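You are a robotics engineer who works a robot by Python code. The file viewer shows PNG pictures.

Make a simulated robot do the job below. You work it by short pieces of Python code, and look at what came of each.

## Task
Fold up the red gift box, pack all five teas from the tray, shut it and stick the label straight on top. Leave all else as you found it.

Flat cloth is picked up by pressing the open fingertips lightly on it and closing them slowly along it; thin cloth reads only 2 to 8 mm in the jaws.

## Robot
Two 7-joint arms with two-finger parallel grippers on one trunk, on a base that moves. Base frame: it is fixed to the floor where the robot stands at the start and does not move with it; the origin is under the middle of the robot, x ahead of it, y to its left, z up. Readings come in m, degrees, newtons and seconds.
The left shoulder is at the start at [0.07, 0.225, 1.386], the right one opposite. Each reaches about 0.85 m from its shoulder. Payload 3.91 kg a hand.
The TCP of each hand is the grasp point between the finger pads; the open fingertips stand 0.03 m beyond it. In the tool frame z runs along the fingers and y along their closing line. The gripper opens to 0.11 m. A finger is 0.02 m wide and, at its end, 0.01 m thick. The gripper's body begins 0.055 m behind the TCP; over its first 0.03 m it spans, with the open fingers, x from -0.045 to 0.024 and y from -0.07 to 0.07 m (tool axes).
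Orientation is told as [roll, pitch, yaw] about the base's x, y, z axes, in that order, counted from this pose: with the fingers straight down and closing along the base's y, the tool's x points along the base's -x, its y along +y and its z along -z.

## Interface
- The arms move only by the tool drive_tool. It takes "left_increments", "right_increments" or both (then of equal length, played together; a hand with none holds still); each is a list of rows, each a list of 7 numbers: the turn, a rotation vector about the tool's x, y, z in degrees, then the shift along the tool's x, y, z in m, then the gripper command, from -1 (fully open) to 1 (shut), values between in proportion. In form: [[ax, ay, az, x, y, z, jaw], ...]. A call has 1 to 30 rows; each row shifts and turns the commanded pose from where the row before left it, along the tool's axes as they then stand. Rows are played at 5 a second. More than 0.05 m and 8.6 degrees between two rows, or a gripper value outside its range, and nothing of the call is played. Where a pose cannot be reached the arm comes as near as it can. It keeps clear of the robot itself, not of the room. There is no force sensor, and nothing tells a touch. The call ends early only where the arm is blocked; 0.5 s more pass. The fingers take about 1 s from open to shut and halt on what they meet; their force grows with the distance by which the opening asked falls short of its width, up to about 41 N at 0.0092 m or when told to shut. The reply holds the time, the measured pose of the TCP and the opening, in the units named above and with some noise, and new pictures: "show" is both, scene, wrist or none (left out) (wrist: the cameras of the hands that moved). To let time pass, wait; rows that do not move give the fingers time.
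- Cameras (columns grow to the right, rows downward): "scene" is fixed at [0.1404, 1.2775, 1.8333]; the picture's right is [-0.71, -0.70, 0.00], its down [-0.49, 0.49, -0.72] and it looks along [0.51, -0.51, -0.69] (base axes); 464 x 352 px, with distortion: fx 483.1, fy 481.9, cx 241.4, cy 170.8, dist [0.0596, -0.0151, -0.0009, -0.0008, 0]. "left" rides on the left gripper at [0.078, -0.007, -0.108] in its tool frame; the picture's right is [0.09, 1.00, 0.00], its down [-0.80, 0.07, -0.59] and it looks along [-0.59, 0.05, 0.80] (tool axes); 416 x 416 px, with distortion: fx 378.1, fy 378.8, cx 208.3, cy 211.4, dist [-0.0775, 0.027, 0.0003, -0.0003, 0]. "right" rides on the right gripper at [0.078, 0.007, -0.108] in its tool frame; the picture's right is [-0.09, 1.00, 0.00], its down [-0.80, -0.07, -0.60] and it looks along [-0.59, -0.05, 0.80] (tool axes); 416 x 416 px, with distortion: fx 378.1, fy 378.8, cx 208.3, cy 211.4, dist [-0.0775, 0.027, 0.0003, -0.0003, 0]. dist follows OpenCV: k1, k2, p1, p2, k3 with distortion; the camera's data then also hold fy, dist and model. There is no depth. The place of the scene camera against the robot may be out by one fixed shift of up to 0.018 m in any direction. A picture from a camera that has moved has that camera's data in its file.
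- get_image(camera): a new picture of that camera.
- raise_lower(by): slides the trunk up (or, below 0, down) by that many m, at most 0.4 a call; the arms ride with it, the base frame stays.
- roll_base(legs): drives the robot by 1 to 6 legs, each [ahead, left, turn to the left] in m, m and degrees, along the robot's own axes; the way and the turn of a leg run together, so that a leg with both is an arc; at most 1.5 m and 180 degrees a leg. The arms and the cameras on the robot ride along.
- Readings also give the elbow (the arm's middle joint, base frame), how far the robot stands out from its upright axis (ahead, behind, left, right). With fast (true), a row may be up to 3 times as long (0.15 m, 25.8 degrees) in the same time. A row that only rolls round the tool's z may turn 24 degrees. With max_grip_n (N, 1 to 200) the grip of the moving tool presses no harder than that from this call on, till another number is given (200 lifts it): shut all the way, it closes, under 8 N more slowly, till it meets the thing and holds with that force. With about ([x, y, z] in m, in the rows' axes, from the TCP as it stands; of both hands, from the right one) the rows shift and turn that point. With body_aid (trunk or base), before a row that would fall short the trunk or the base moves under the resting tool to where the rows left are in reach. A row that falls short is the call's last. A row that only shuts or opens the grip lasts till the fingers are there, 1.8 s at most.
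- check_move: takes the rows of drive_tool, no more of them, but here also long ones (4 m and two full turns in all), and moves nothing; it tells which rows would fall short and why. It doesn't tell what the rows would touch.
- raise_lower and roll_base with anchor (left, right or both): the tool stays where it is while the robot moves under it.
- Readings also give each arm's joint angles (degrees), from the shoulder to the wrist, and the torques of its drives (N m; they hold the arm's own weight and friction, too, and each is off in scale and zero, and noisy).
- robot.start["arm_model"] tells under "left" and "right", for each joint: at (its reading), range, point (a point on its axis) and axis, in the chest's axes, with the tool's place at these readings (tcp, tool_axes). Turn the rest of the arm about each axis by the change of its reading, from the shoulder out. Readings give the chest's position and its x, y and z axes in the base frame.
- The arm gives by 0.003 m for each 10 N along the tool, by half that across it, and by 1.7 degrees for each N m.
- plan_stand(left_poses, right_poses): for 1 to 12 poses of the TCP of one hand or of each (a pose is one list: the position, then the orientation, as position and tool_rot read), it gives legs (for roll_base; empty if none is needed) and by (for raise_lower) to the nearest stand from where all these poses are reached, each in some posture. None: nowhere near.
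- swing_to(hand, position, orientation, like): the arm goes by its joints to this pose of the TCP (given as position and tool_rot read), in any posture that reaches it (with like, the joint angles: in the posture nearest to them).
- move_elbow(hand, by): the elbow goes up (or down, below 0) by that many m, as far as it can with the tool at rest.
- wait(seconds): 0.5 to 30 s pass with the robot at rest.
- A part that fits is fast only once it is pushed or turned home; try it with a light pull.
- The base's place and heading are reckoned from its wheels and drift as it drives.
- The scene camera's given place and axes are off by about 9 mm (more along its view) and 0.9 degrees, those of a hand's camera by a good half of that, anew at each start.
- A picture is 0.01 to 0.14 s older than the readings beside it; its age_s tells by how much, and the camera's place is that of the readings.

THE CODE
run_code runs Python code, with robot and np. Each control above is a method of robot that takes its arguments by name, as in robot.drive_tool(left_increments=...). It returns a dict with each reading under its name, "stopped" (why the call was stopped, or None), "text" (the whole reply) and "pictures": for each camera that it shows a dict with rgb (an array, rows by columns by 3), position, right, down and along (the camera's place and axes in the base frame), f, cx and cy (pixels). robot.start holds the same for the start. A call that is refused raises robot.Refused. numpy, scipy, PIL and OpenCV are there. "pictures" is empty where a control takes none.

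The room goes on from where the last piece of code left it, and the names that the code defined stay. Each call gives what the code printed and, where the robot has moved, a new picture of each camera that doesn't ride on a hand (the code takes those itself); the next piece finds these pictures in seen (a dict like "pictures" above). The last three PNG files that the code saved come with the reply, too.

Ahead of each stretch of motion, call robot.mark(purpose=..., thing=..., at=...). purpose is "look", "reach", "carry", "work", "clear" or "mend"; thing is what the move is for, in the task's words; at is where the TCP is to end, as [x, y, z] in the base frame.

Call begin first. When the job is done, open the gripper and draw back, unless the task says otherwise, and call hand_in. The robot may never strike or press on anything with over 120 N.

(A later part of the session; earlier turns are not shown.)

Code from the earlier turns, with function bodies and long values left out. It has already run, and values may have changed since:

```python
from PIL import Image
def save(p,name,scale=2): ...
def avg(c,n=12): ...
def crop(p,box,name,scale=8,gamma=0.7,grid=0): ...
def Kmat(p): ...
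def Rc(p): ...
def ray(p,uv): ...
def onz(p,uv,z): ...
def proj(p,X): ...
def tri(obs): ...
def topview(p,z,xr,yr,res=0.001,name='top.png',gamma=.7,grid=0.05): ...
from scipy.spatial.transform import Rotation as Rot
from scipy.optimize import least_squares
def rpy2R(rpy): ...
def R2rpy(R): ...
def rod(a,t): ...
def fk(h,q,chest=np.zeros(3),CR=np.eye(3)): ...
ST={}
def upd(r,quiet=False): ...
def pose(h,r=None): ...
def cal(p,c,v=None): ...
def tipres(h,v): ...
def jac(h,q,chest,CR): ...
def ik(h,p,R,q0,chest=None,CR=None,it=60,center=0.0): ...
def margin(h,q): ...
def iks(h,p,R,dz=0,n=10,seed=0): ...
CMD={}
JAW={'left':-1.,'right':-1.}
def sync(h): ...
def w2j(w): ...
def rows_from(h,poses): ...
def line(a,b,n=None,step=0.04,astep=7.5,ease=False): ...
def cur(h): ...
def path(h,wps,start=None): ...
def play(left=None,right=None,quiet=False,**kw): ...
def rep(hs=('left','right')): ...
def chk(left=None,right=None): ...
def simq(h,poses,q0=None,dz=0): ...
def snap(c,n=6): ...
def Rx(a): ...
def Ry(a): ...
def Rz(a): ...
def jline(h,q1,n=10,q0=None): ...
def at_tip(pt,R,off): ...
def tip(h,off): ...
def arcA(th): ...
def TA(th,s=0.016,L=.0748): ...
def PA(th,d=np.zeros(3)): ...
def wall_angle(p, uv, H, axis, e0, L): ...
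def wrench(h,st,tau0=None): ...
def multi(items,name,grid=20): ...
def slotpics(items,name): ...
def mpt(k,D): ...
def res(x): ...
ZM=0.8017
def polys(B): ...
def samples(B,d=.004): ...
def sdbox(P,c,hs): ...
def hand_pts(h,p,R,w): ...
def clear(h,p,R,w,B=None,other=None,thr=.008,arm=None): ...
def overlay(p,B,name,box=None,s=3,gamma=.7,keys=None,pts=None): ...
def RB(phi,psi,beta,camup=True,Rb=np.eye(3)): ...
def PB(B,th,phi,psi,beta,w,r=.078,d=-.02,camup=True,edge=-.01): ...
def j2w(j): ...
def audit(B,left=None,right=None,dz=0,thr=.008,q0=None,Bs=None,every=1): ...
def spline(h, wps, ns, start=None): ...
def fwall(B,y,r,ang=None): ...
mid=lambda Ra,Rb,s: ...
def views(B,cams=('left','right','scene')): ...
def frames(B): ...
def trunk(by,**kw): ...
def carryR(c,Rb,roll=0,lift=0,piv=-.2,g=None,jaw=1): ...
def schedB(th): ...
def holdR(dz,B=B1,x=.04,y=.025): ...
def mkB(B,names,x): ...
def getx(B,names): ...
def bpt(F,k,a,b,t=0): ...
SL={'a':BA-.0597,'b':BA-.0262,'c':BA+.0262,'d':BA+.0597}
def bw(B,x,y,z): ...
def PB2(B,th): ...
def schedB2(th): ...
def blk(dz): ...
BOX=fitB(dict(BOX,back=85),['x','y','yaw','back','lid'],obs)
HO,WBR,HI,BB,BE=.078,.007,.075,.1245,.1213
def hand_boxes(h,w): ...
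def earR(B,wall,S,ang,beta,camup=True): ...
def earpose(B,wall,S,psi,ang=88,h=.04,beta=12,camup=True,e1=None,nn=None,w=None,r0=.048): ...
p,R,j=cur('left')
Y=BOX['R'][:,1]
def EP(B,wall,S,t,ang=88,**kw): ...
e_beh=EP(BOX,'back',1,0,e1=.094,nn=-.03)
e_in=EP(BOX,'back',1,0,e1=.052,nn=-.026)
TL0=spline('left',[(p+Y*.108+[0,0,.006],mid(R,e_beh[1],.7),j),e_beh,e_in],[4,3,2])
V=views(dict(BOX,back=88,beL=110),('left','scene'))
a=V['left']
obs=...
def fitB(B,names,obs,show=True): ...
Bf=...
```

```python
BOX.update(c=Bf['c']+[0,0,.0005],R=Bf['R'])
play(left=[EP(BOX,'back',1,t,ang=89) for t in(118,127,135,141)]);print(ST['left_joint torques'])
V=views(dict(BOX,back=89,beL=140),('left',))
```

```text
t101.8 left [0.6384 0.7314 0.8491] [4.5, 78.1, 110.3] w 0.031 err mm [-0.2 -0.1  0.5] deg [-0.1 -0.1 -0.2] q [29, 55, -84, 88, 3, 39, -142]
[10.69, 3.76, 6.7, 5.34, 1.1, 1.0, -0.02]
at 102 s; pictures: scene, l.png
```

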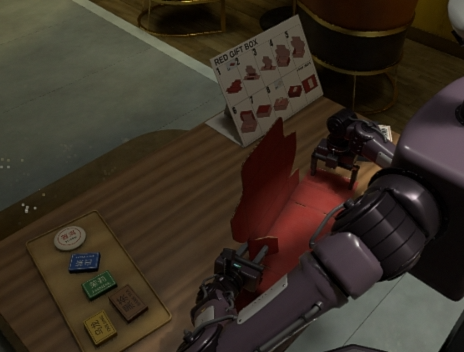

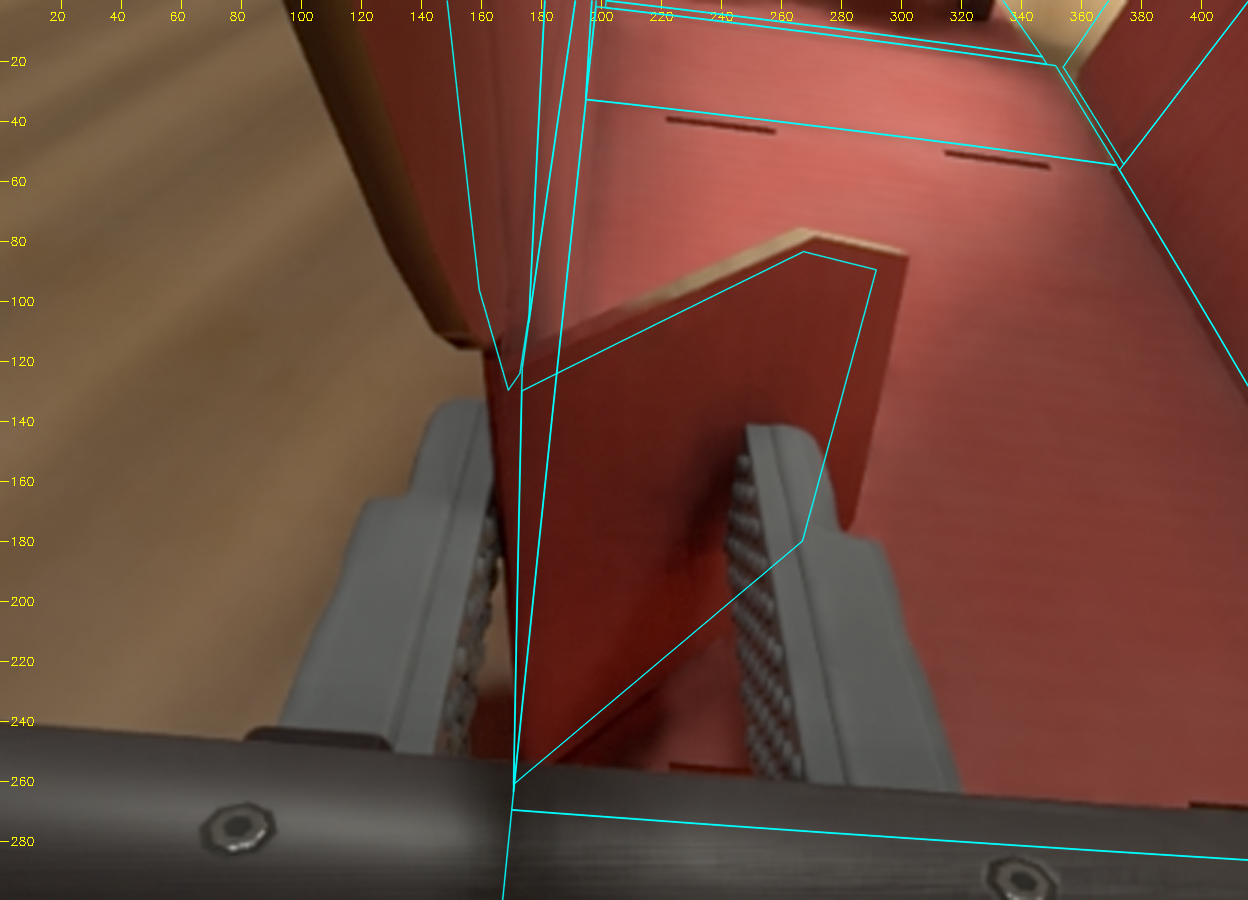

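```python
upd(robot.wait(seconds=12),True);rep(['left'])
a=snap('left')
robot.mark(purpose='clear',thing='red gift box (left back ear)',at=[float(x) for x in EP(BOX,'back',1,90,e1=.04,nn=.03,w=.05)[0]])
TL=[EP(BOX,'back',1,t,ang=89) for t in(130,115,100)]+[EP(BOX,'back',1,90,e1=.02,nn=.034,w=.05),EP(BOX,'back',1,60,e1=.045,nn=.03,w=.054)]
play(left=TL)
b=snap('left')
Image.fromarray(np.hstack([overlay(a,dict(BOX,back=88,beL=140),None,s=2),overlay(b,dict(BOX,back=84,beL=80),None,s=2)])).save('l.png')
```

```text
t113.8 left [0.6382 0.7307 0.8486] [6.1, 78.1, 111.9] w 0.027 err mm [-0.4 -0.8 -0. ] deg [-0.2  0.2 -0.2] q [29, 55, -84, 87, 3, 39, -142]
t115.4 left [0.6264 0.8034 0.8486] [9.5, 76.6, 115.4] w 0.0541 err mm [-1.2  0.6 -1.1] deg [-0.2  0.2  0.1] q [28, 62, -84, 86, 3, 47, -141]
at 115 s; pictures: scene, l.png
```

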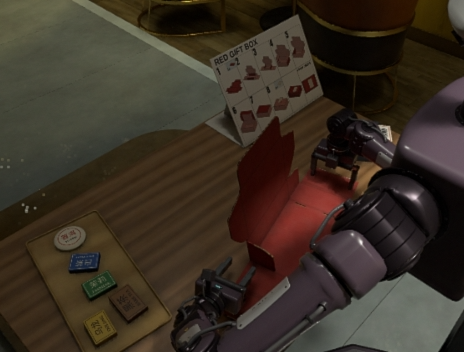

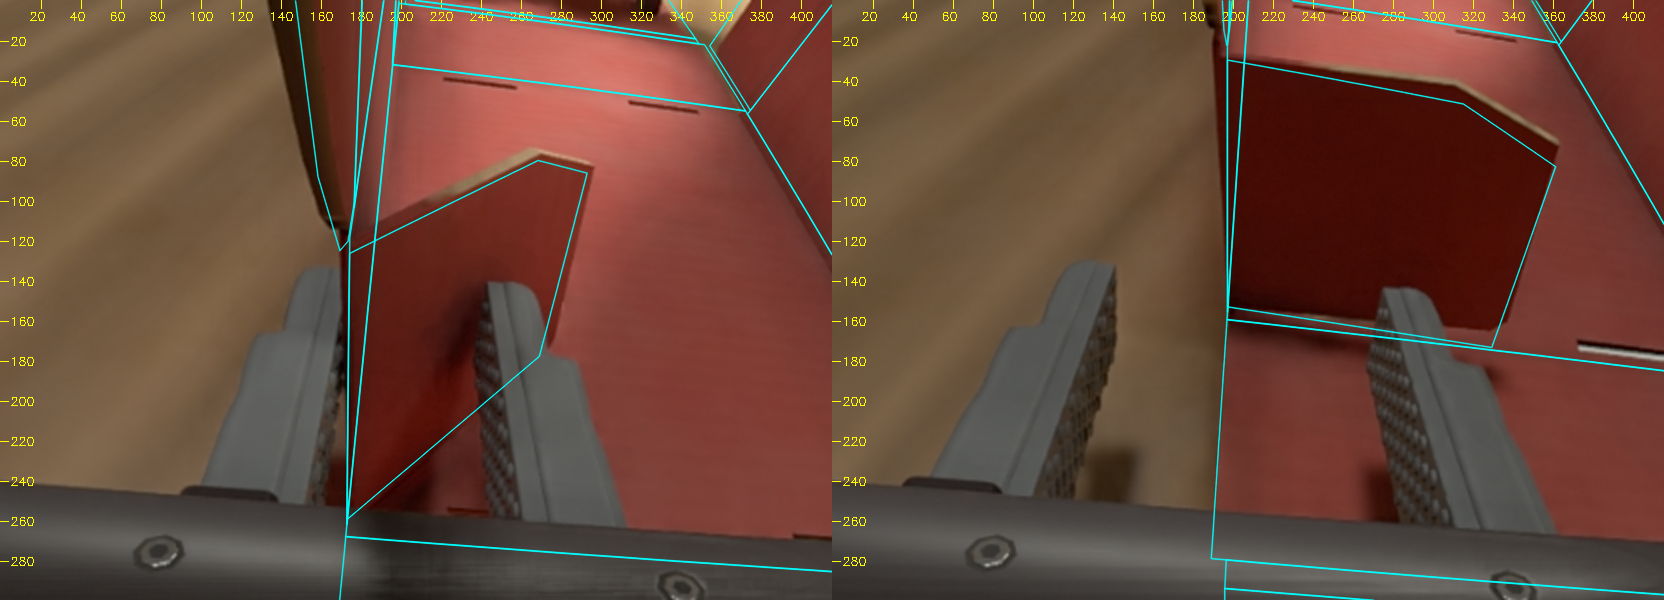

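```python
BOX.update(beL=86,back=84,front=72)
f_pre=EP(BOX,'front',1,0,ang=76,e1=.096,nn=.03)
f_beh=EP(BOX,'front',1,0,ang=74,e1=.096,nn=-.03)
f_in=EP(BOX,'front',1,0,ang=74,e1=.054,nn=-.026)
TL0=spline('left',[f_pre,f_beh,f_in],[5,2,2])
ps=[2,15,32,50,68,86,100,113,125,135,141];an=[75,82,86,86,86,86,86,86,86,86,86]
TL1=[EP(BOX,'front',1,t,ang=g) for t,g in zip(ps,an)]
audit(BOX,left=TL0,thr=.005);chk(left=TL0+TL1)
print([round(float(np.degrees(Rot.from_matrix(a_[1].T@b_[1]).magnitude())),1) for a_,b_ in zip((TL0+TL1)[:-1],(TL0+TL1)[1:])])
```

```text
4 left e0.000 [15, 78, -98, 109, 22, 34, -168] []
5 left e0.003 [12, 77, -102, 109, 27, 34, -171] []
6 left e0.013 [14, 74, -109, 107, 31, 33, -171] []
7 left e0.013 [18, 71, -114, 108, 33, 30, -171] []
8 left e0.009 [22, 68, -116, 109, 33, 26, -171] []
every row is in reach
[3.5, 3.5, 3.5, 3.5, 1.0, 1.0, 0.0, 0.0, 1.0, 7.0, 4.6, 2.4, 2.4, 0.3, 0.0, 0.0, 0.0, 0.0, 0.0]
at 115 s; pictures: scene
```

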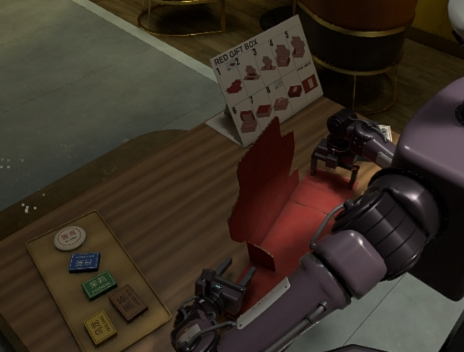

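```python
def reR(P,R2):
    p,R,j=P;return (p+R@[0,0,.03]-R2@[0,0,.03],R2,j)
def EF(t,ang,S=1,camup=True,**kw):
    return reR(EP(BOX,'front',S,t,ang=ang,camup=camup,**kw),EP(BOX,'front',S,t,ang=88,camup=camup,**kw)[1])
TL0=spline('left',[EF(0,76,e1=.096,nn=.03),EF(0,73,e1=.096,nn=-.032),EF(0,73,e1=.054,nn=-.028)],[5,2,2])
TL1=[EF(t,g) for t,g in zip(ps,[75,82,86,87,87,87,87,87,87,87,87])]
audit(BOX,left=TL0,thr=.005);chk(left=TL0+TL1)
robot.mark(purpose='reach',thing='red gift box (left front ear)',at=[float(x) for x in TL0[-1][0]])
play(left=TL0)
a=snap('left');overlay(a,BOX,'l.png');
```

```text
every row is in reach
t117.8 left [0.4038 0.7457 0.8363] [-5.6, 70.3, 100.8] w 0.0541 err mm [-0.8 -1.1 -1.2] deg [-0.4  0.  -0. ] q [11, 70, -99, 110, 19, 28, -164]
at 118 s; pictures: scene, l.png
```

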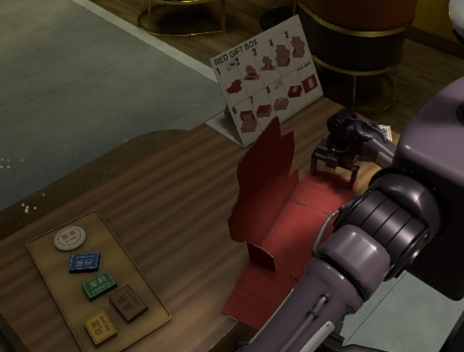

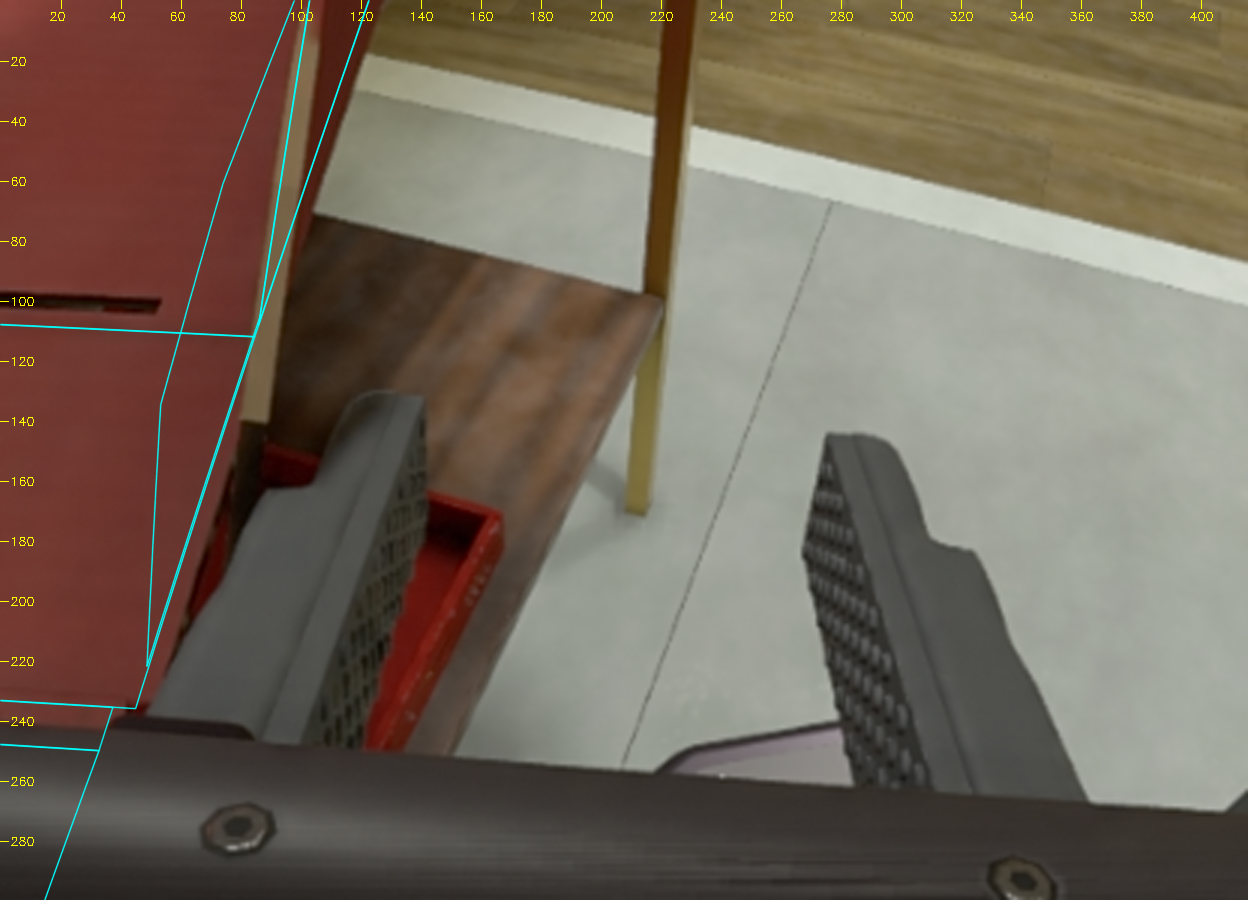

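```python
def wide(t):
    N=.038*np.sin(np.radians(t))-.0012*np.cos(np.radians(t))
    return .06 if t<=90 else N+float(np.interp(t,[100,118,135],[.022,.014,.002]))
TL1=[EF(t,g,w=wide(t)) for t,g in zip(ps,[73,81,86,87,87,87,87,87,87,87,87])]
robot.mark(purpose='work',thing='red gift box (fold the left front ear in)',at=[float(x) for x in TL1[-1][0]])
play(left=TL1);print(ST['left_joint torques'])
V=views(dict(BOX,front=87,feL=138),('left',))
```

```text
t120.4 left [0.4985 0.6905 0.8486] [-9.4, 78.3, 96.9] w 0.0447 err mm [ 0.1 -0.6 -0.4] deg [-0.5 -0.  -0. ] q [18, 60, -92, 103, 14, 30, -155]
[5.62, 5.13, 4.17, 7.07, 1.09, 1.22, -0.08]
at 121 s; pictures: scene, l.png
```

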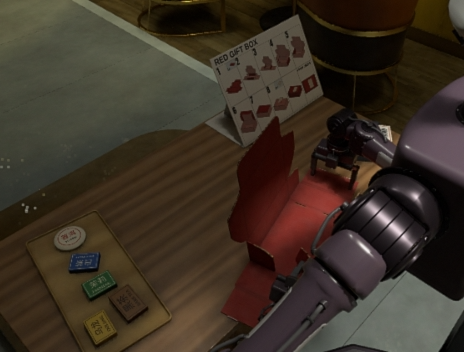

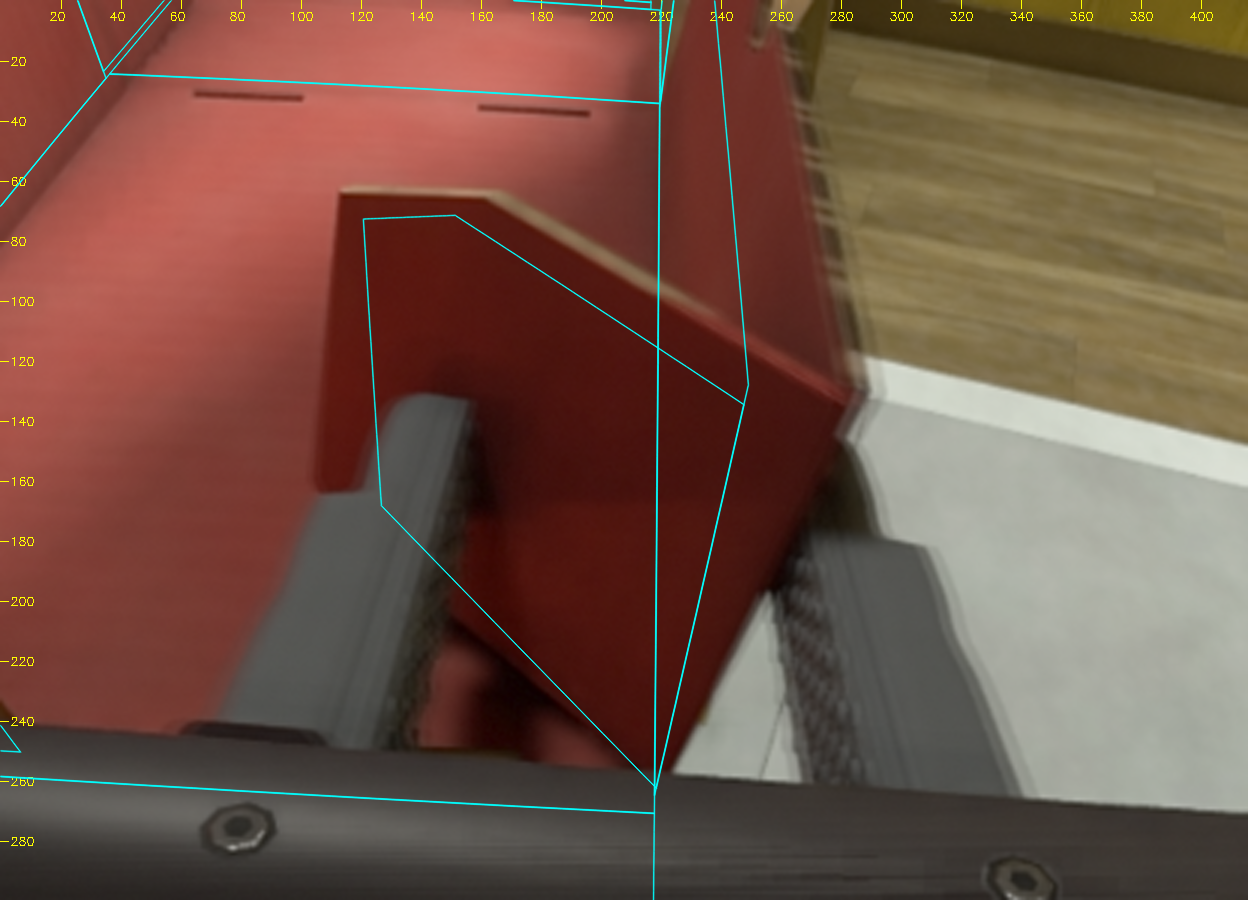

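```python
upd(robot.wait(seconds=14),True);rep(['left'])
a=snap('left')
TL=[EF(t,87,w=wide(t)) for t in(130,115,100)]+[EF(90,87,e1=.02,nn=.036,w=.06),EF(60,87,e1=.05,nn=.036,w=.06)]
robot.mark(purpose='clear',thing='red gift box (left front ear)',at=[float(x) for x in TL[-1][0]])
play(left=TL,max_grip_n=200)
b=snap('left')
Image.fromarray(np.hstack([overlay(a,dict(BOX,front=87,feL=140),None,s=2),overlay(b,dict(BOX,front=72,feL=85),None,s=2)])).save('l.png')
```

```text
t134.7 left [0.4987 0.6907 0.8487] [-9.4, 78.4, 96.7] w 0.0271 err mm [ 0.3 -0.4 -0.3] deg [-0.6 -0.  -0.2] q [18, 60, -92, 103, 14, 30, -155]
t136.2 left [0.4708 0.7632 0.8494] [-8.4, 76.6, 97.9] w 0.06 err mm [-1.1  0.1 -0.5] deg [-0.1  0.  -0. ] q [15, 70, -93, 104, 16, 38, -156]
at 136 s; pictures: scene, l.png
```

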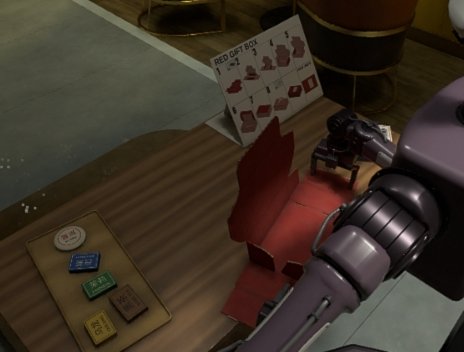

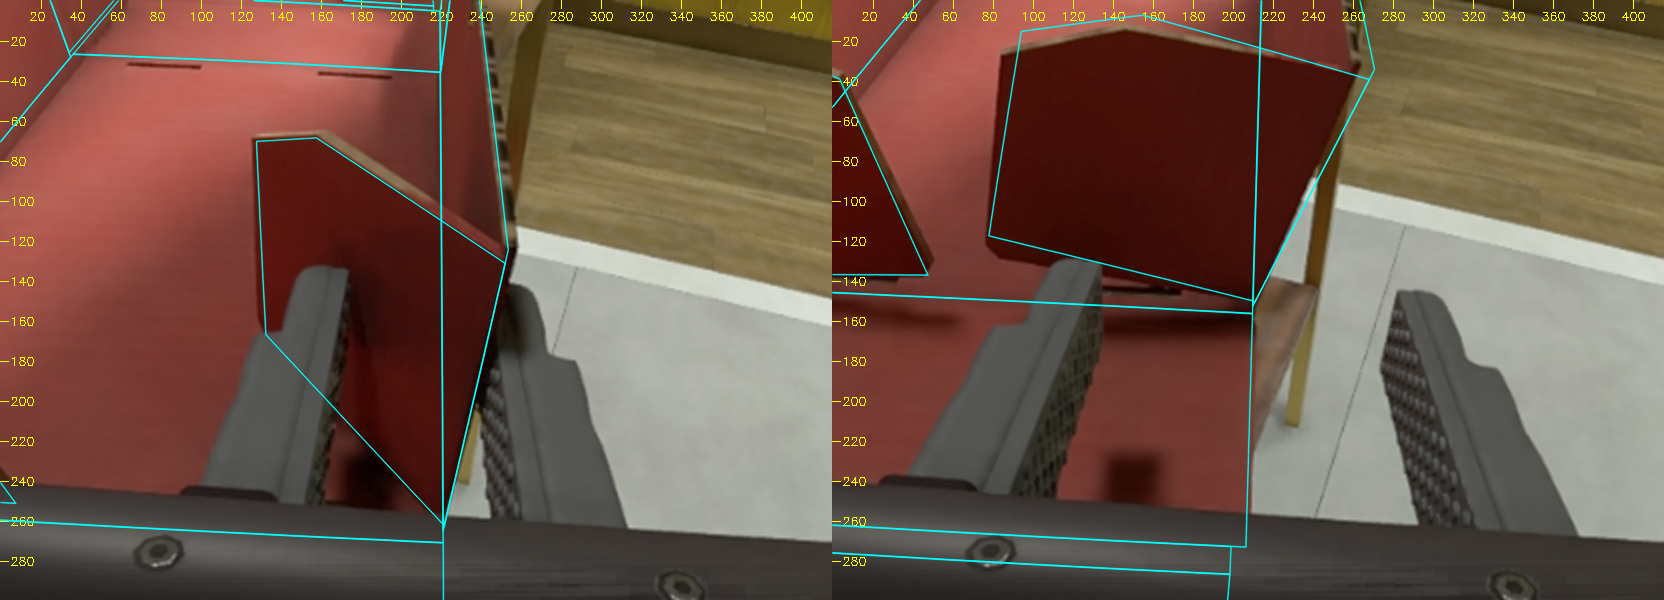

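```python
BOX.update(feL=86,front=75,c=BOX['c']*[1,1,0]+[0,0,ZM])
def Rside(B,S,psi,tilt=15,camfar=True):
    X,Yb,Z=B['R'].T;t=np.radians(psi);g=np.radians(tilt)
    z0=-S*Yb*np.cos(t)-Z*np.sin(t);z=z0*np.cos(g)+X*np.sin(g);x=(X*np.cos(g)-z0*np.sin(g))*(1 if camfar else -1)
    return np.c_[x,np.cross(z,x),z]
def sidepose(B,S,up,psi,w,xb=0.,tilt=15,camfar=True,outer=0.):
    # up: (outward from the side crease, height above the mid plane) of the upper/inner finger's pad edge
    X,Yb,Z=B['R'].T;R=Rside(B,S,psi,tilt,camfar);t=np.radians(psi);cl=-S*Yb*np.sin(t)+Z*np.cos(t)
    U=B['c']+X*xb+S*Yb*(BB+up[0])+Z*up[1]
    return (U-cl*(w/2+outer)-R@[0,0,.03],R,w2j(w))
RF=BOX['R']@Ry(-13)@rpy2R([0,0,90]);YP=-.03
def pinchF(r,w,B=None,R=None,y=YP):
    B=B or BOX;R=RF if R is None else R
    return (fwall(B,y,r)-R@[0,0,.03],R,w2j(w))
UP=np.array([0,0,.05])
sR=(CMD['right'][0]+UP,CMD['right'][1],-1);sL=(CMD['left'][0]+UP,CMD['left'][1],JAW['left'])
TR=spline('right',[(sR[0]+[-.02,.03,.06],mid(sR[1],RF,.3),-.6),(pinchF(.10,.04)[0]+[.01,-.04,0],mid(sR[1],RF,.9),w2j(.045)),pinchF(.088,.04)],[2,5,2],start=sR)
TR+=line(TR[-1],pinchF(.022,.04),n=3)
und0=sidepose(BOX,1,(.178,.03),25,.004,xb=-.05,outer=.01);und1=sidepose(BOX,1,(.175,-.008),25,.004,xb=-.05,outer=.01);und2=sidepose(BOX,1,(.138,-.022),25,.004,xb=-.05,outer=.01)
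TL=spline('left',[(und0[0]+[0,-.03,.035],mid(sL[1],und0[1],.6),0.5),und0,und1,und2],[8,5,2,2],start=sL)
print(audit(BOX,left=TL,right=TR,dz=.05,thr=.005));print(TL[-1][0],TR[-1][0])
```

```text
{'left': array([ -6.25867682,  60.13283342, -75.06601913,  80.27178005,
        24.49081655,  38.71583873, -63.98921572]), 'right': array([-20.14016459,  27.60739125, -40.00723172, 116.75316534,
         1.09757374, -72.70636404, -58.76901793])}
[0.46661132 0.85871865 0.78107084] [0.52037742 0.53718732 0.85218147]
at 136 s; pictures: none, as the robot has not moved
```

```python
robot.mark(purpose='reach',thing='red gift box (front wall with the right hand, under the left side wall with the left)',at=[float(x) for x in TR[-1][0]])
trunk(.05)
r=chk(left=TL,right=TR)
if 'every row' in r['text']:
    play(left=TL[:9],right=TR[:9])
    V=views(BOX,('right','scene'))
```

```text
None [ 0.0053 -0.0026  0.0501]
t137.4 left [0.4746 0.7611 0.9005] [-7.6, 76.6, 98.7] w 0.06 err mm [ 2.7 -2.   0.5] deg [-0.1  0.2 -0. ] q [16, 70, -95, 105, 17, 38, -155]
t137.4 right [0.6737 0.3464 0.8669] [0.0, -0.4, 104.6] w 0.1096 err mm [ 1.8 -1.9 -2.3] deg [ 0.4  0.1 -0.1] q [-4, -2, 11, 98, -6, -94, -109]
Traceback (most recent call last):
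  File "code68", line 4, in <module>
    r=chk(left=TL,right=TR)
  File "code11", line 54, in chk
    r=robot.check_move(**args);print(r['text'][:900]);return r
Refused: give rows for one hand, or as many for the one as for the other
at 137 s; pictures: scene
```

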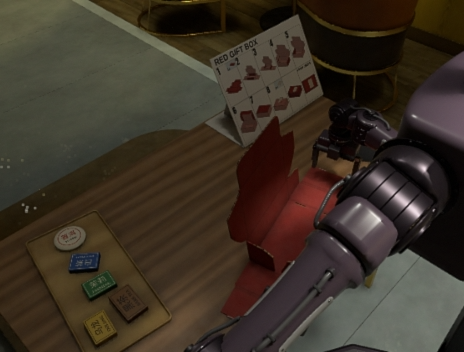

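```python
def chk(left=None,right=None):
    T={h:list(t) for h,t in(('left',left),('right',right)) if t};n=max(len(t) for t in T.values())
    for h in T: T[h]+=[T[h][-1]]*(n-len(T[h]))
    r=robot.check_move(**{h+'_increments':rows_from(h,t[:30]) for h,t in T.items()});print(r['text'][:900]);return 'every row' in r['text']
sync('left');sync('right')
if chk(left=TL,right=TR):
    play(left=TL[:9],right=TR[:9])
    V=views(BOX,('right','scene'))
```

```text
every row is in reach
t141.0 left [0.4522 0.8757 0.8627] [68.5, 32.6, -162.6] w 0.0225 err mm [-3.3  0.3 -0.2] deg [-0.2 -0.2 -0.1] q [-3, 74, -84, 94, 35, 43, -88]
t141.0 right [0.5027 0.5326 0.9154] [-13.1, 0.2, 105.9] w 0.0405 err mm [-1.3  0.1 -0.5] deg [-0.2 -0.2 -0.2] q [-23, 33, -41, 130, 2, -81, -56]
at 141 s; pictures: scene, r.png, s.png
```

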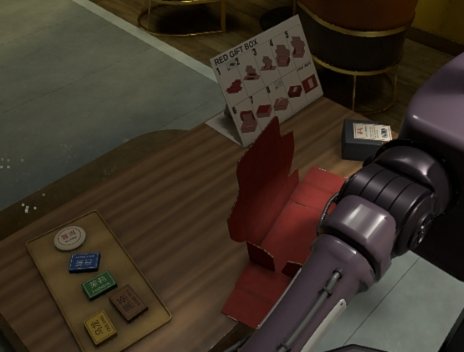

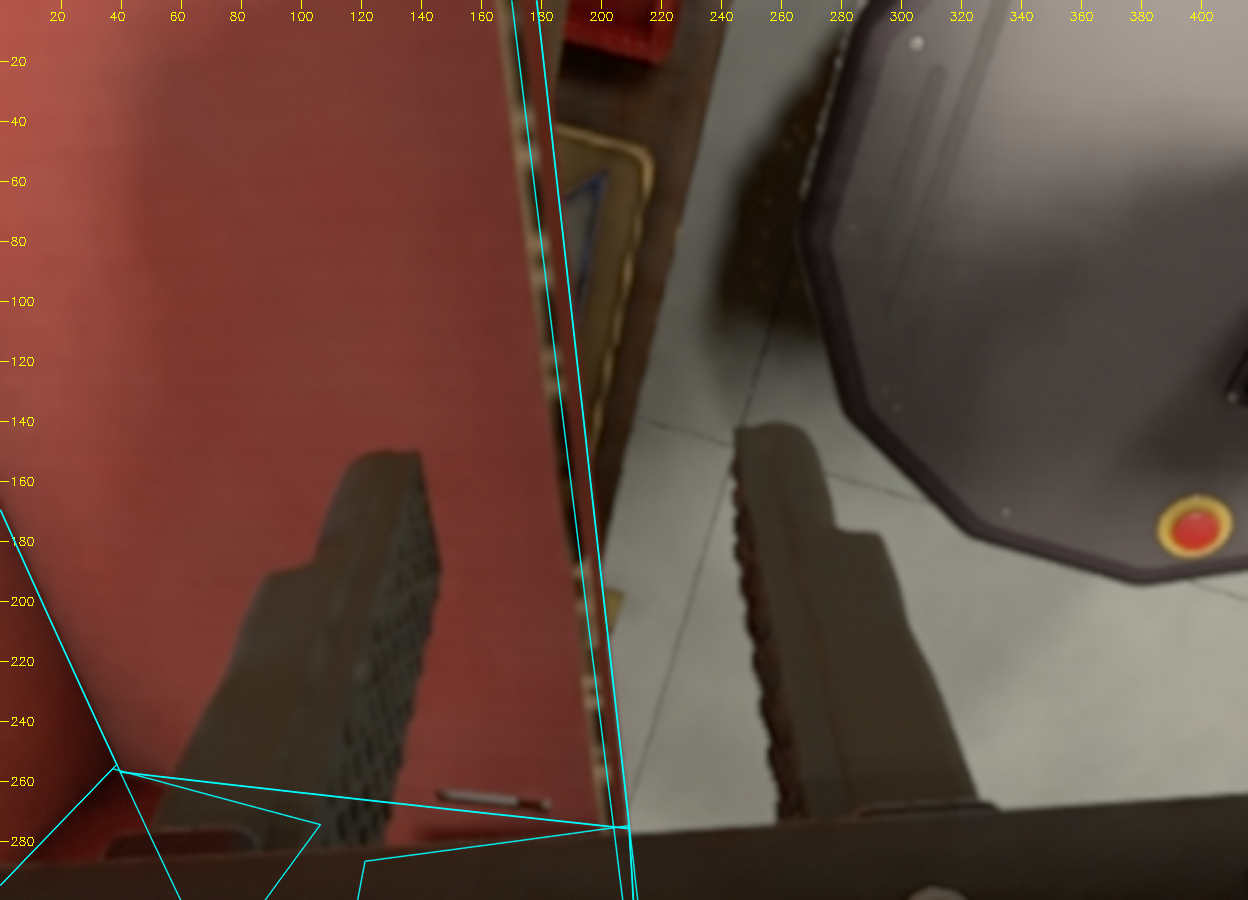

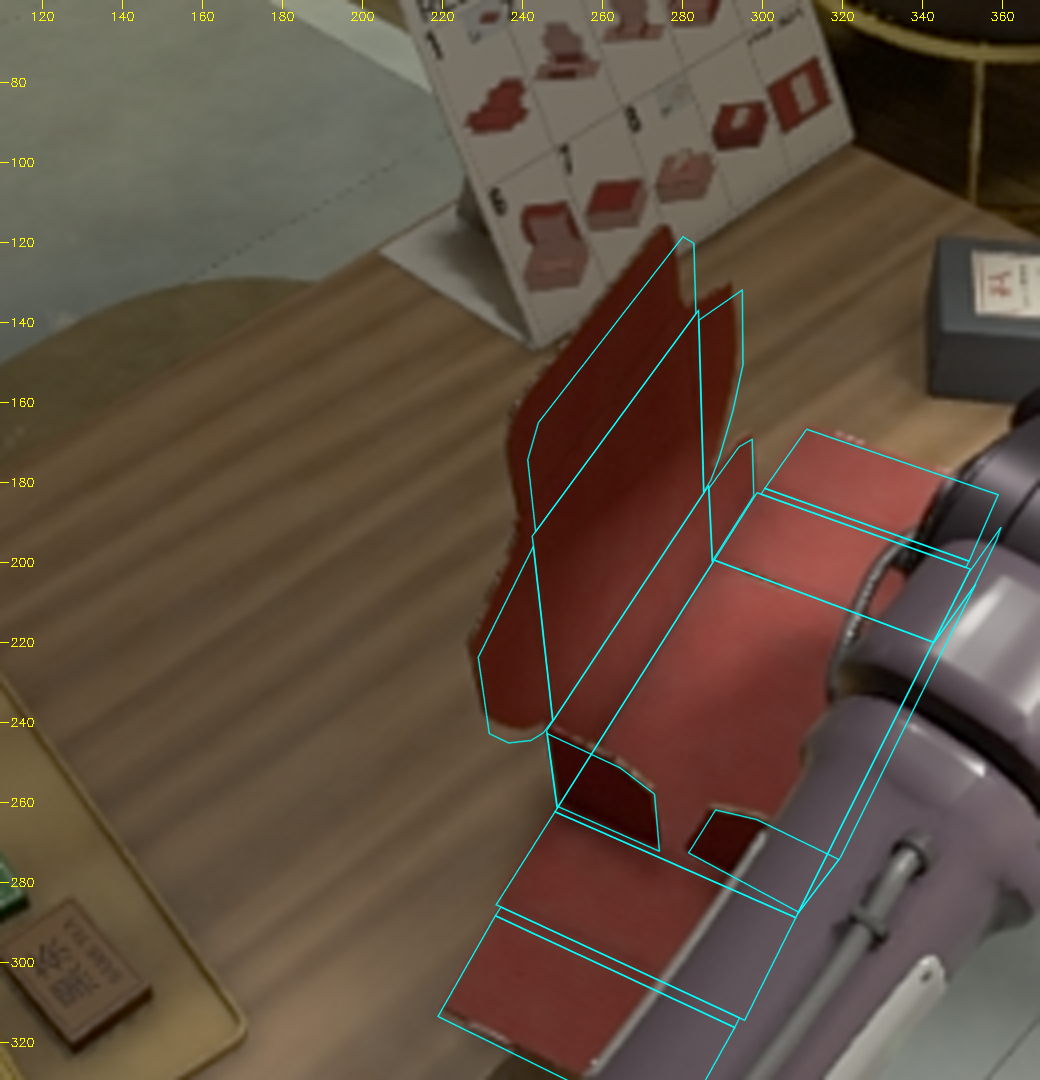

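```python
BOX.update(back=82,lid=0)
sync('left')
TRr=TR[9:]+[(TR[-1][0],TR[-1][1],w2j(.02)),(TR[-1][0],TR[-1][1],1),(TR[-1][0],TR[-1][1],1)]
play(left=TL[9:],right=TRr,max_grip_n=200)
V=views(dict(BOX,front=77),('left','right'))
```

```text
t143.2 left [0.4646 0.8596 0.78  ] [65.4, 6.2, -150.1] w 0.005 err mm [-2.   0.9 -1.1] deg [0.3 0.2 0.2] q [-4, 61, -80, 81, 28, 38, -62]
t143.2 right [0.5184 0.5355 0.8525] [-13.2, 0.1, 106.2] w 0.0025 err mm [-2.  -1.7  0.3] deg [-0.  -0.2  0.1] q [-20, 30, -42, 118, 1, -72, -56]
at 143 s; pictures: scene, l.png, r.png
```

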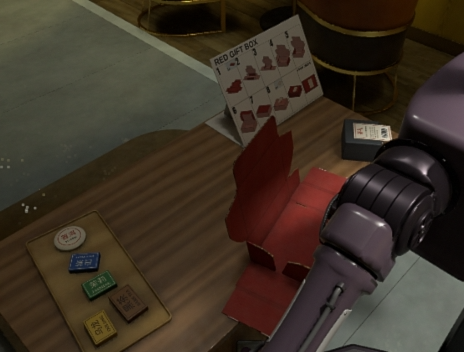

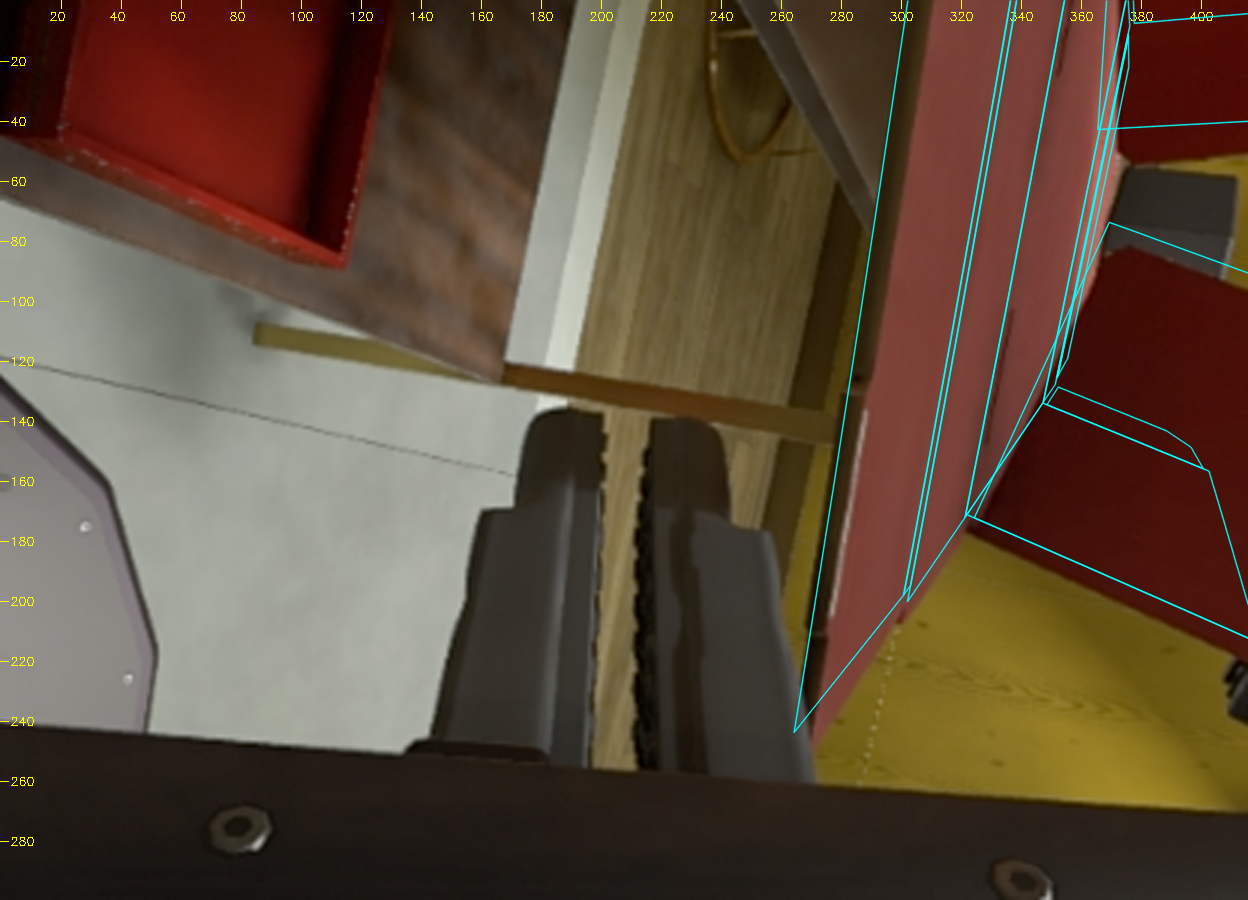

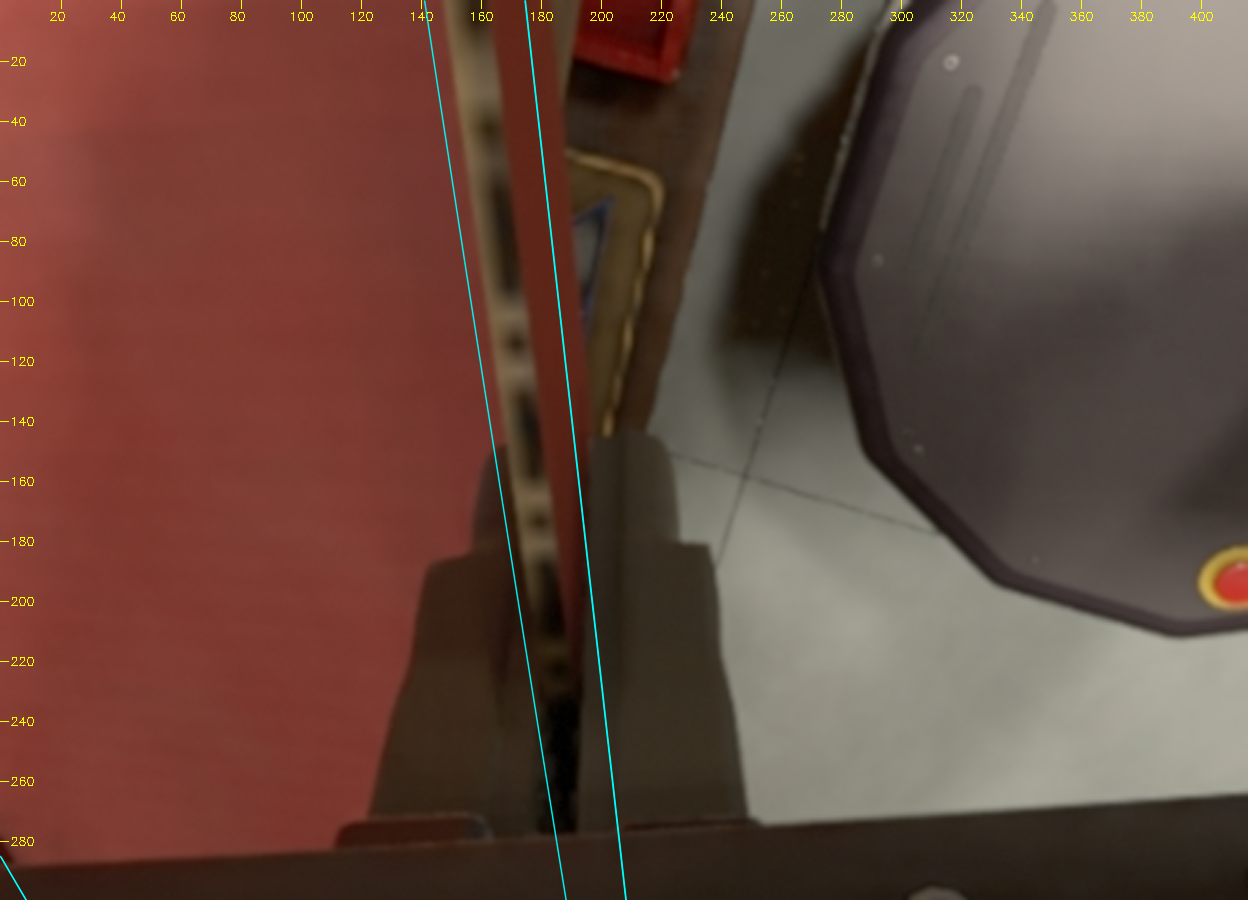

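```python
BOX.update(c=BOX['c']+[-.0028,-.0008,0],front=77)
def chain(t0,g,r2,split=.5):
    a=np.radians([t0,t0+g*split,t0+g]);d=np.c_[np.cos(a),np.sin(a)]
    P=HO*d[0]+WBR*d[1]+r2*d[2];return P+.0012*np.array([d[2,1],-d[2,0]])
def stateS(B,S,t0,g): 
    k='L' if S>0 else 'R';return dict(B,**{'out'+k:t0,'br'+k:g/2,'in'+k:g/2})
def gam(s): return float(np.interp(s,[0,35,88],[0,26,45]))
def raiseS(B,S,s,xb=None,tilt=15,camfar=True):
    f=lambda xs,v:float(np.interp(s,xs,v))
    outer=f([55,85],[.01,0]);U=chain(s,gam(s),f([55,85],[.058,.052]))
    if s<16: U=U-np.array([0,.010*(1-s/16)])
    return sidepose(B,S,U,f([0,88],[25,23]),f([25,70,88],[.004,.085,.097]),f([10,70],[-.05,.005]) if xb is None else xb,tilt,camfar,outer)
def wrapS(B,S,g,xb=.005,tilt=15,camfar=True,t0=89,dw=0):
    f=lambda v:float(np.interp(g,[45,180],v))
    U=chain(t0,g,f([.052,.056]));hA=f([.035,.022]);A=np.array([.0012+hA/np.tan(np.radians(t0)),hA]);d=U-A
    return sidepose(B,S,U,np.degrees(np.arctan2(-d[0],d[1])),np.linalg.norm(d),xb,tilt,camfar)
p,R,j=cur('right');o,u,v,n,_=frames(BOX)['front'];gF=(np.c_[u,v,n].T@(p-o),np.c_[u,v,n].T@R)
def holdF(B,g=None,dz=0):
    g=g or gF;o,u,v,n,_=frames(B)['front'];M=np.c_[u,v,n];return (o+M@g[0]+[0,0,dz],M@g[1],1)
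B2=dict(BOX,c=np.array([.675,.615,ZM]),R=np.eye(3),front=89)
def blend(Ba,Bb,s): return dict(Ba,c=Ba['c']+(Bb['c']-Ba['c'])*s,R=mid(Ba['R'],Bb['R'],s),front=Ba['front']+(Bb['front']-Ba['front'])*s)
ss=[2,6,11,17,23,28,32,35,38,41,44,47,50,56,63,70,77,83,88];ms=[0,0,0,0,.02,.08,.2,.35,.5,.65,.8,.92,1,1,1,1,1,1,1]
Bs=[blend(BOX,B2,m) for m in ms]
TL=[raiseS(b_,1,s) for b_,s in zip(Bs,ss)];TR=[holdF(b_) for b_ in Bs]
gs=[55,67,80,93,105,118,130,142,152,162,170,176,180]
TW=[wrapS(B2,1,g) for g in gs]
audit(BOX,left=TL+TW,right=TR+[TR[-1]]*len(TW),Bs=[stateS(dict(b_,feL=90,beL=90),1,s,gam(s)) for b_,s in zip(Bs,ss)]+[stateS(dict(B2,feL=90,beL=90),1,89,g) for g in gs],thr=.004)
chk(left=(TL+TW)[::2],right=TR[::2])
a_=cur('left');print([round(float(np.linalg.norm(x[0]-y[0])),3) for x,y in zip([a_]+TL+TW,TL+TW)]);print([round(j2w(t[2]),3) for t in TL+TW])
```

```text
0 left e0.000  [(0, 'f+2', 'inL'), (2, 'f+', 'inL')]
0 right e0.000  [(-3, 'f+', 'front'), (-3, 'f+2', 'front'), (1, 'f-', 'front'), (1, 'f-2', 'front')]
1 left e0.000  [(1, 'f+', 'inL'), (1, 'f+2', 'inL')]
1 right e0.000  [(-3, 'f+', 'front'), (-3, 'f+2', 'front'), (1, 'f-', 'front'), (1, 'f-2', 'front')]
2 left e0.000  [(1, 'f+', 'inL'), (2, 'f+2', 'inL')]
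2 right e0.000  [(-3, 'f+', 'front'), (-3, 'f+2', 'front'), (1, 'f-', 'front'), (1, 'f-2', 'front')]
3 left e0.000  [(0, 'f+', 'inL'), (3, 'f+2', 'inL')]
3 right e0.000  [(-3, 'f+', 'front'), (-3, 'f+2', 'front'), (1, 'f-', 'front'), (1, 'f-2', 'front')]
4 left e0.000  [(-1, 'f+', 'inL')]
4 right e0.000  [(-3, 'f+', 'front'), (-3, 'f+2', 'front'), (1, 'f-', 'front'), (1, 'f-2', 'front')]
5 left e0.000  [(-1, 'f+', 'inL')]
5 right e0.000  [(-3, 'f+', 'front'), (-3, 'f+2', 'front'), (1, 'f-', 'front'), (1, 'f-2', 'front')]
6 left e0.000  [(-1, 'f+', 'inL')]
6 right e0.000  [(-3, 'f+', 'front'), (-3, 'f+2', 'front'), (1, 'f-', 'front'), (1, 'f-2', 'front')]
7 left e0.000  [(-1, 'f+', 'inL')]
7 right e0.000  [(-3, 'f+', 'front'), (-3, 'f+2', 'front'), (1, 'f-', 'front'), (1, 'f-2', 'front')]
8 left e0.000  [(-1, 'f+', 'inL')]
8 right e0.000  [(-3, 'f+', 'front'), (-3, 'f+2', 'front'), (1, 'f-', 'front'), (1, 'f-2', 'front')]
9 left e0.000  [(-1, 'f+', 'inL')]
9 right e0.000  [(-3, 'f+', 'front'), (-3, 'f+2', 'front'), (1, 'f-', 'front'), (1, 'f-2', 'front')]
10 left e0.000  [(-1, 'f+', 'inL')]
10 right e0.000  [(-3, 'f+', 'front'), (-3, 'f+2', 'front'), (1, 'f-', 'front'), (1, 'f-2', 'front')]
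11 left e0.000  [(-1, 'f+', 'inL')]
11 right e0.000  [(-3, 'f+', 'front'), (-3, 'f+2', 'front'), (1, 'f-', 'front'), (1, 'f-2', 'front')]
12 left e0.000  [(-1, 'f+', 'inL')]
12 right e0.000  [(-3, 'f+', 'front'), (-3, 'f+2', 'front'), (1, 'f-', 'front'), (1, 'f-2', 'front')]
13 left e0.000  [(-1, 'f+', 'inL')]
13 right e0.000  [(-3, 'f+', 'front'), (-3, 'f+2', 'front'), (1, 'f-', 'front'), (1, 'f-2', 'front')]
14 left e0.000  [(-2, 'f+', 'inL')]
14 right e0.000  [(-3, 'f+', 'front'), (-3, 'f+2', 'front'), (1, 'f-', 'front'), (1, 'f-2', 'front')]
15 left e0.000  [(-2, 'f+', 'inL')]
15 right e0.000  [(-3, 'f+', 'front'), (-3, 'f+2', 'front'), (1, 'f-', 'front'), (1, 'f-2', 'front')]
16 left e0.000  [(-2, 'f+', 'inL')]
16 right e0.000  [(-3, 'f+', 'front'), (-3, 'f+2', 'front'), (1, 'f-', 'front'), (1, 'f-2', 'front')]
17 left e0.000  [(-1, 'f+', 'inL')]
17 right e0.000  [(-3, 'f+', 'front'), (-3, 'f+2', 'front'), (1, 'f-', 'front'), (1, 'f-2', 'front')]
18 left e0.000  [(-1, 'f+', 'inL'), (0, 'f-', 'outL')]
18 right e0.000  [(-3, 'f+', 'front'), (-3, 'f+2', 'front'), (1, 'f-', 'front'), (1, 'f-2', 'front')]
19 left e0.000  [(-1, 'f+', 'inL'), (-1, 'f-', 'outL'), (3, 'f-', 'feL')]
19 right e0.000  [(-3, 'f+', 'front'), (-3, 'f+2', 'front'), (1, 'f-', 'front'), (1, 'f-2', 'front')]
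20 left e0.000  [(-1, 'f+', 'inL'), (-1, 'f-', 'outL'), (3, 'f-', 'feL')]
20 right e0.000  [(-3, 'f+', 'front'), (-3, 'f+2', 'front'), (1, 'f-', 'front'), (1, 'f-2', 'front')]
21 left e0.000  [(-1, 'f+', 'inL'), (0, 'f-', 'outL'), (3, 'f-', 'feL')]
21 right e0.000  [(-3, 'f+', 'front'), (-3, 'f+2', 'front'), (1, 'f-', 'front'), (1, 'f-2', 'front')]
22 left e0.000  [(-1, 'f+', 'inL'), (-1, 'f-', 'outL'), (4, 'f-', 'feL')]
22 right e0.000  [(-3, 'f+', 'front'), (-3, 'f+2', 'front'), (1, 'f-', 'front'), (1, 'f-2', 'front')]
23 left e0.000  [(-1, 'f+', 'inL'), (-1, 'f-', 'outL'), (4, 'f-', 'feL')]
23 right e0.000  [(-3, 'f+', 'front'), (-3, 'f+2', 'front'), (1, 'f-', 'front'), (1, 'f-2', 'front')]
24 left e0.000  [(-1, 'f+', 'inL'), (0, 'f-', 'outL'), (4, 'f-', 'feL')]
24 right e0.000  [(-3, 'f+', 'front'), (-3, 'f+2', 'front'), (1, 'f-', 'front'), (1, 'f-2', 'front')]
25 left e0.000  [(-1, 'f+', 'inL'), (0, 'f-', 'outL'), (4, 'f-', 'feL')]
25 right e0.000  [(-3, 'f+', 'front'), (-3, 'f+2', 'front'), (1, 'f-', 'front'), (1, 'f-2', 'front')]
26 left e0.000  [(-1, 'f+', 'inL'), (-1, 'f-', 'outL')]
26 right e0.000  [(-3, 'f+', 'front'), (-3, 'f+2', 'front'), (1, 'f-', 'front'), (1, 'f-2', 'front')]
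27 left e0.000  [(0, 'f+', 'inL'), (0, 'f-', 'outL'), (4, 'f-', 'beL')]
27 right e0.000  [(-3, 'f+', 'front'), (-3, 'f+2', 'front'), (1, 'f-', 'front'), (1, 'f-2', 'front')]
28 left e0.000  [(0, 'f+', 'inL'), (0, 'f-', 'outL'), (3, 'f-2', 'outL'), (4, 'f-', 'beL')]
28 right e0.000  [(-3, 'f+', 'front'), (-3, 'f+2', 'front'), (1, 'f-', 'front'), (1, 'f-2', 'front')]
29 left e0.000  [(0, 'f+', 'inL'), (0, 'f-', 'outL'), (1, 'f-2', 'outL'), (3, 'f+2', 'inL'), (3, 'f-2', 'brL'), (4, 'f-', 'beL')]
29 right e0.000  [(-3, 'f+', 'front'), (-3, 'f+2', 'front'), (1, 'f-', 'front'), (1, 'f-2', 'front')]
30 left e0.000  [(0, 'f+', 'inL'), (0, 'f-', 'outL'), (0, 'f-2', 'outL'), (1, 'f+2', 'inL'), (1, 'f-2', 'brL'), (3, 'f+2', 'brL')]
30 right e0.000  [(-3, 'f+', 'front'), (-3, 'f+2', 'front'), (1, 'f-', 'front'), (1, 'f-2', 'front')]
31 left e0.000  [(0, 'f+', 'inL'), (0, 'f+2', 'brL'), (0, 'f+2', 'inL'), (0, 'f-', 'outL'), (0, 'f-2', 'brL'), (0, 'f-2', 'outL')]
31 right e0.000  [(-3, 'f+', 'front'), (-3, 'f+2', 'front'), (1, 'f-', 'front'), (1, 'f-2', 'front')]
every row is in reach
[0.019, 0.016, 0.019, 0.023, 0.021, 0.019, 0.023, 0.026, 0.025, 0.025, 0.025, 0.02, 0.015, 0.015, 0.018, 0.018, 0.018, 0.015, 0.013, 0.007, 0.006, 0.006, 0.006, 0.005, 0.005, 0.005, 0.004, 0.003, 0.003, 0.003, 0.002, 0.002]
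[0.004, 0.004, 0.004, 0.004, 0.004, 0.009, 0.017, 0.022, 0.027, 0.033, 0.038, 0.044, 0.049, 0.06, 0.072, 0.085, 0.09, 0.094, 0.097, 0.094, 0.09, 0.085, 0.078, 0.071, 0.063, 0.054, 0.044, 0.036, 0.027, 0.019, 0.013, 0.009]
at 143 s; pictures: scene
```

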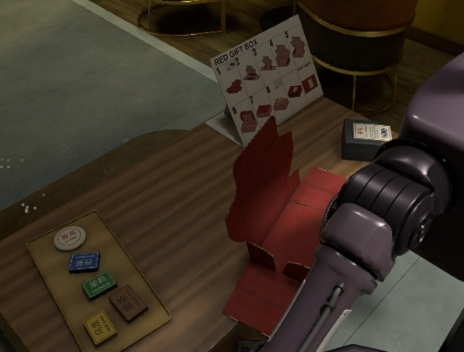

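```python
robot.mark(purpose='work',thing='red gift box (raise the left side wall)',at=[float(x) for x in TL[-1][0]])
play(left=TL[:13],right=TR[:13])
V=views(stateS(B2,1,50,gam(50)))
```

```text
t146.3 left [0.6557 0.843  0.9054] [66.9, 5.8, -166.2] w 0.0489 err mm [1.8 0.1 0.2] deg [-0.1  0.2  0. ] q [29, 66, -75, 88, -13, 41, -64]
t146.3 right [0.5923 0.584  0.8549] [-1.2, 0.1, 89.7] w 0.0025 err mm [-1.1 -1.   1.8] deg [-0.1 -0.2 -0.3] q [-8, 6, -34, 101, 0, -90, -54]
at 146 s; pictures: scene, l.png, r.png, s.png
```

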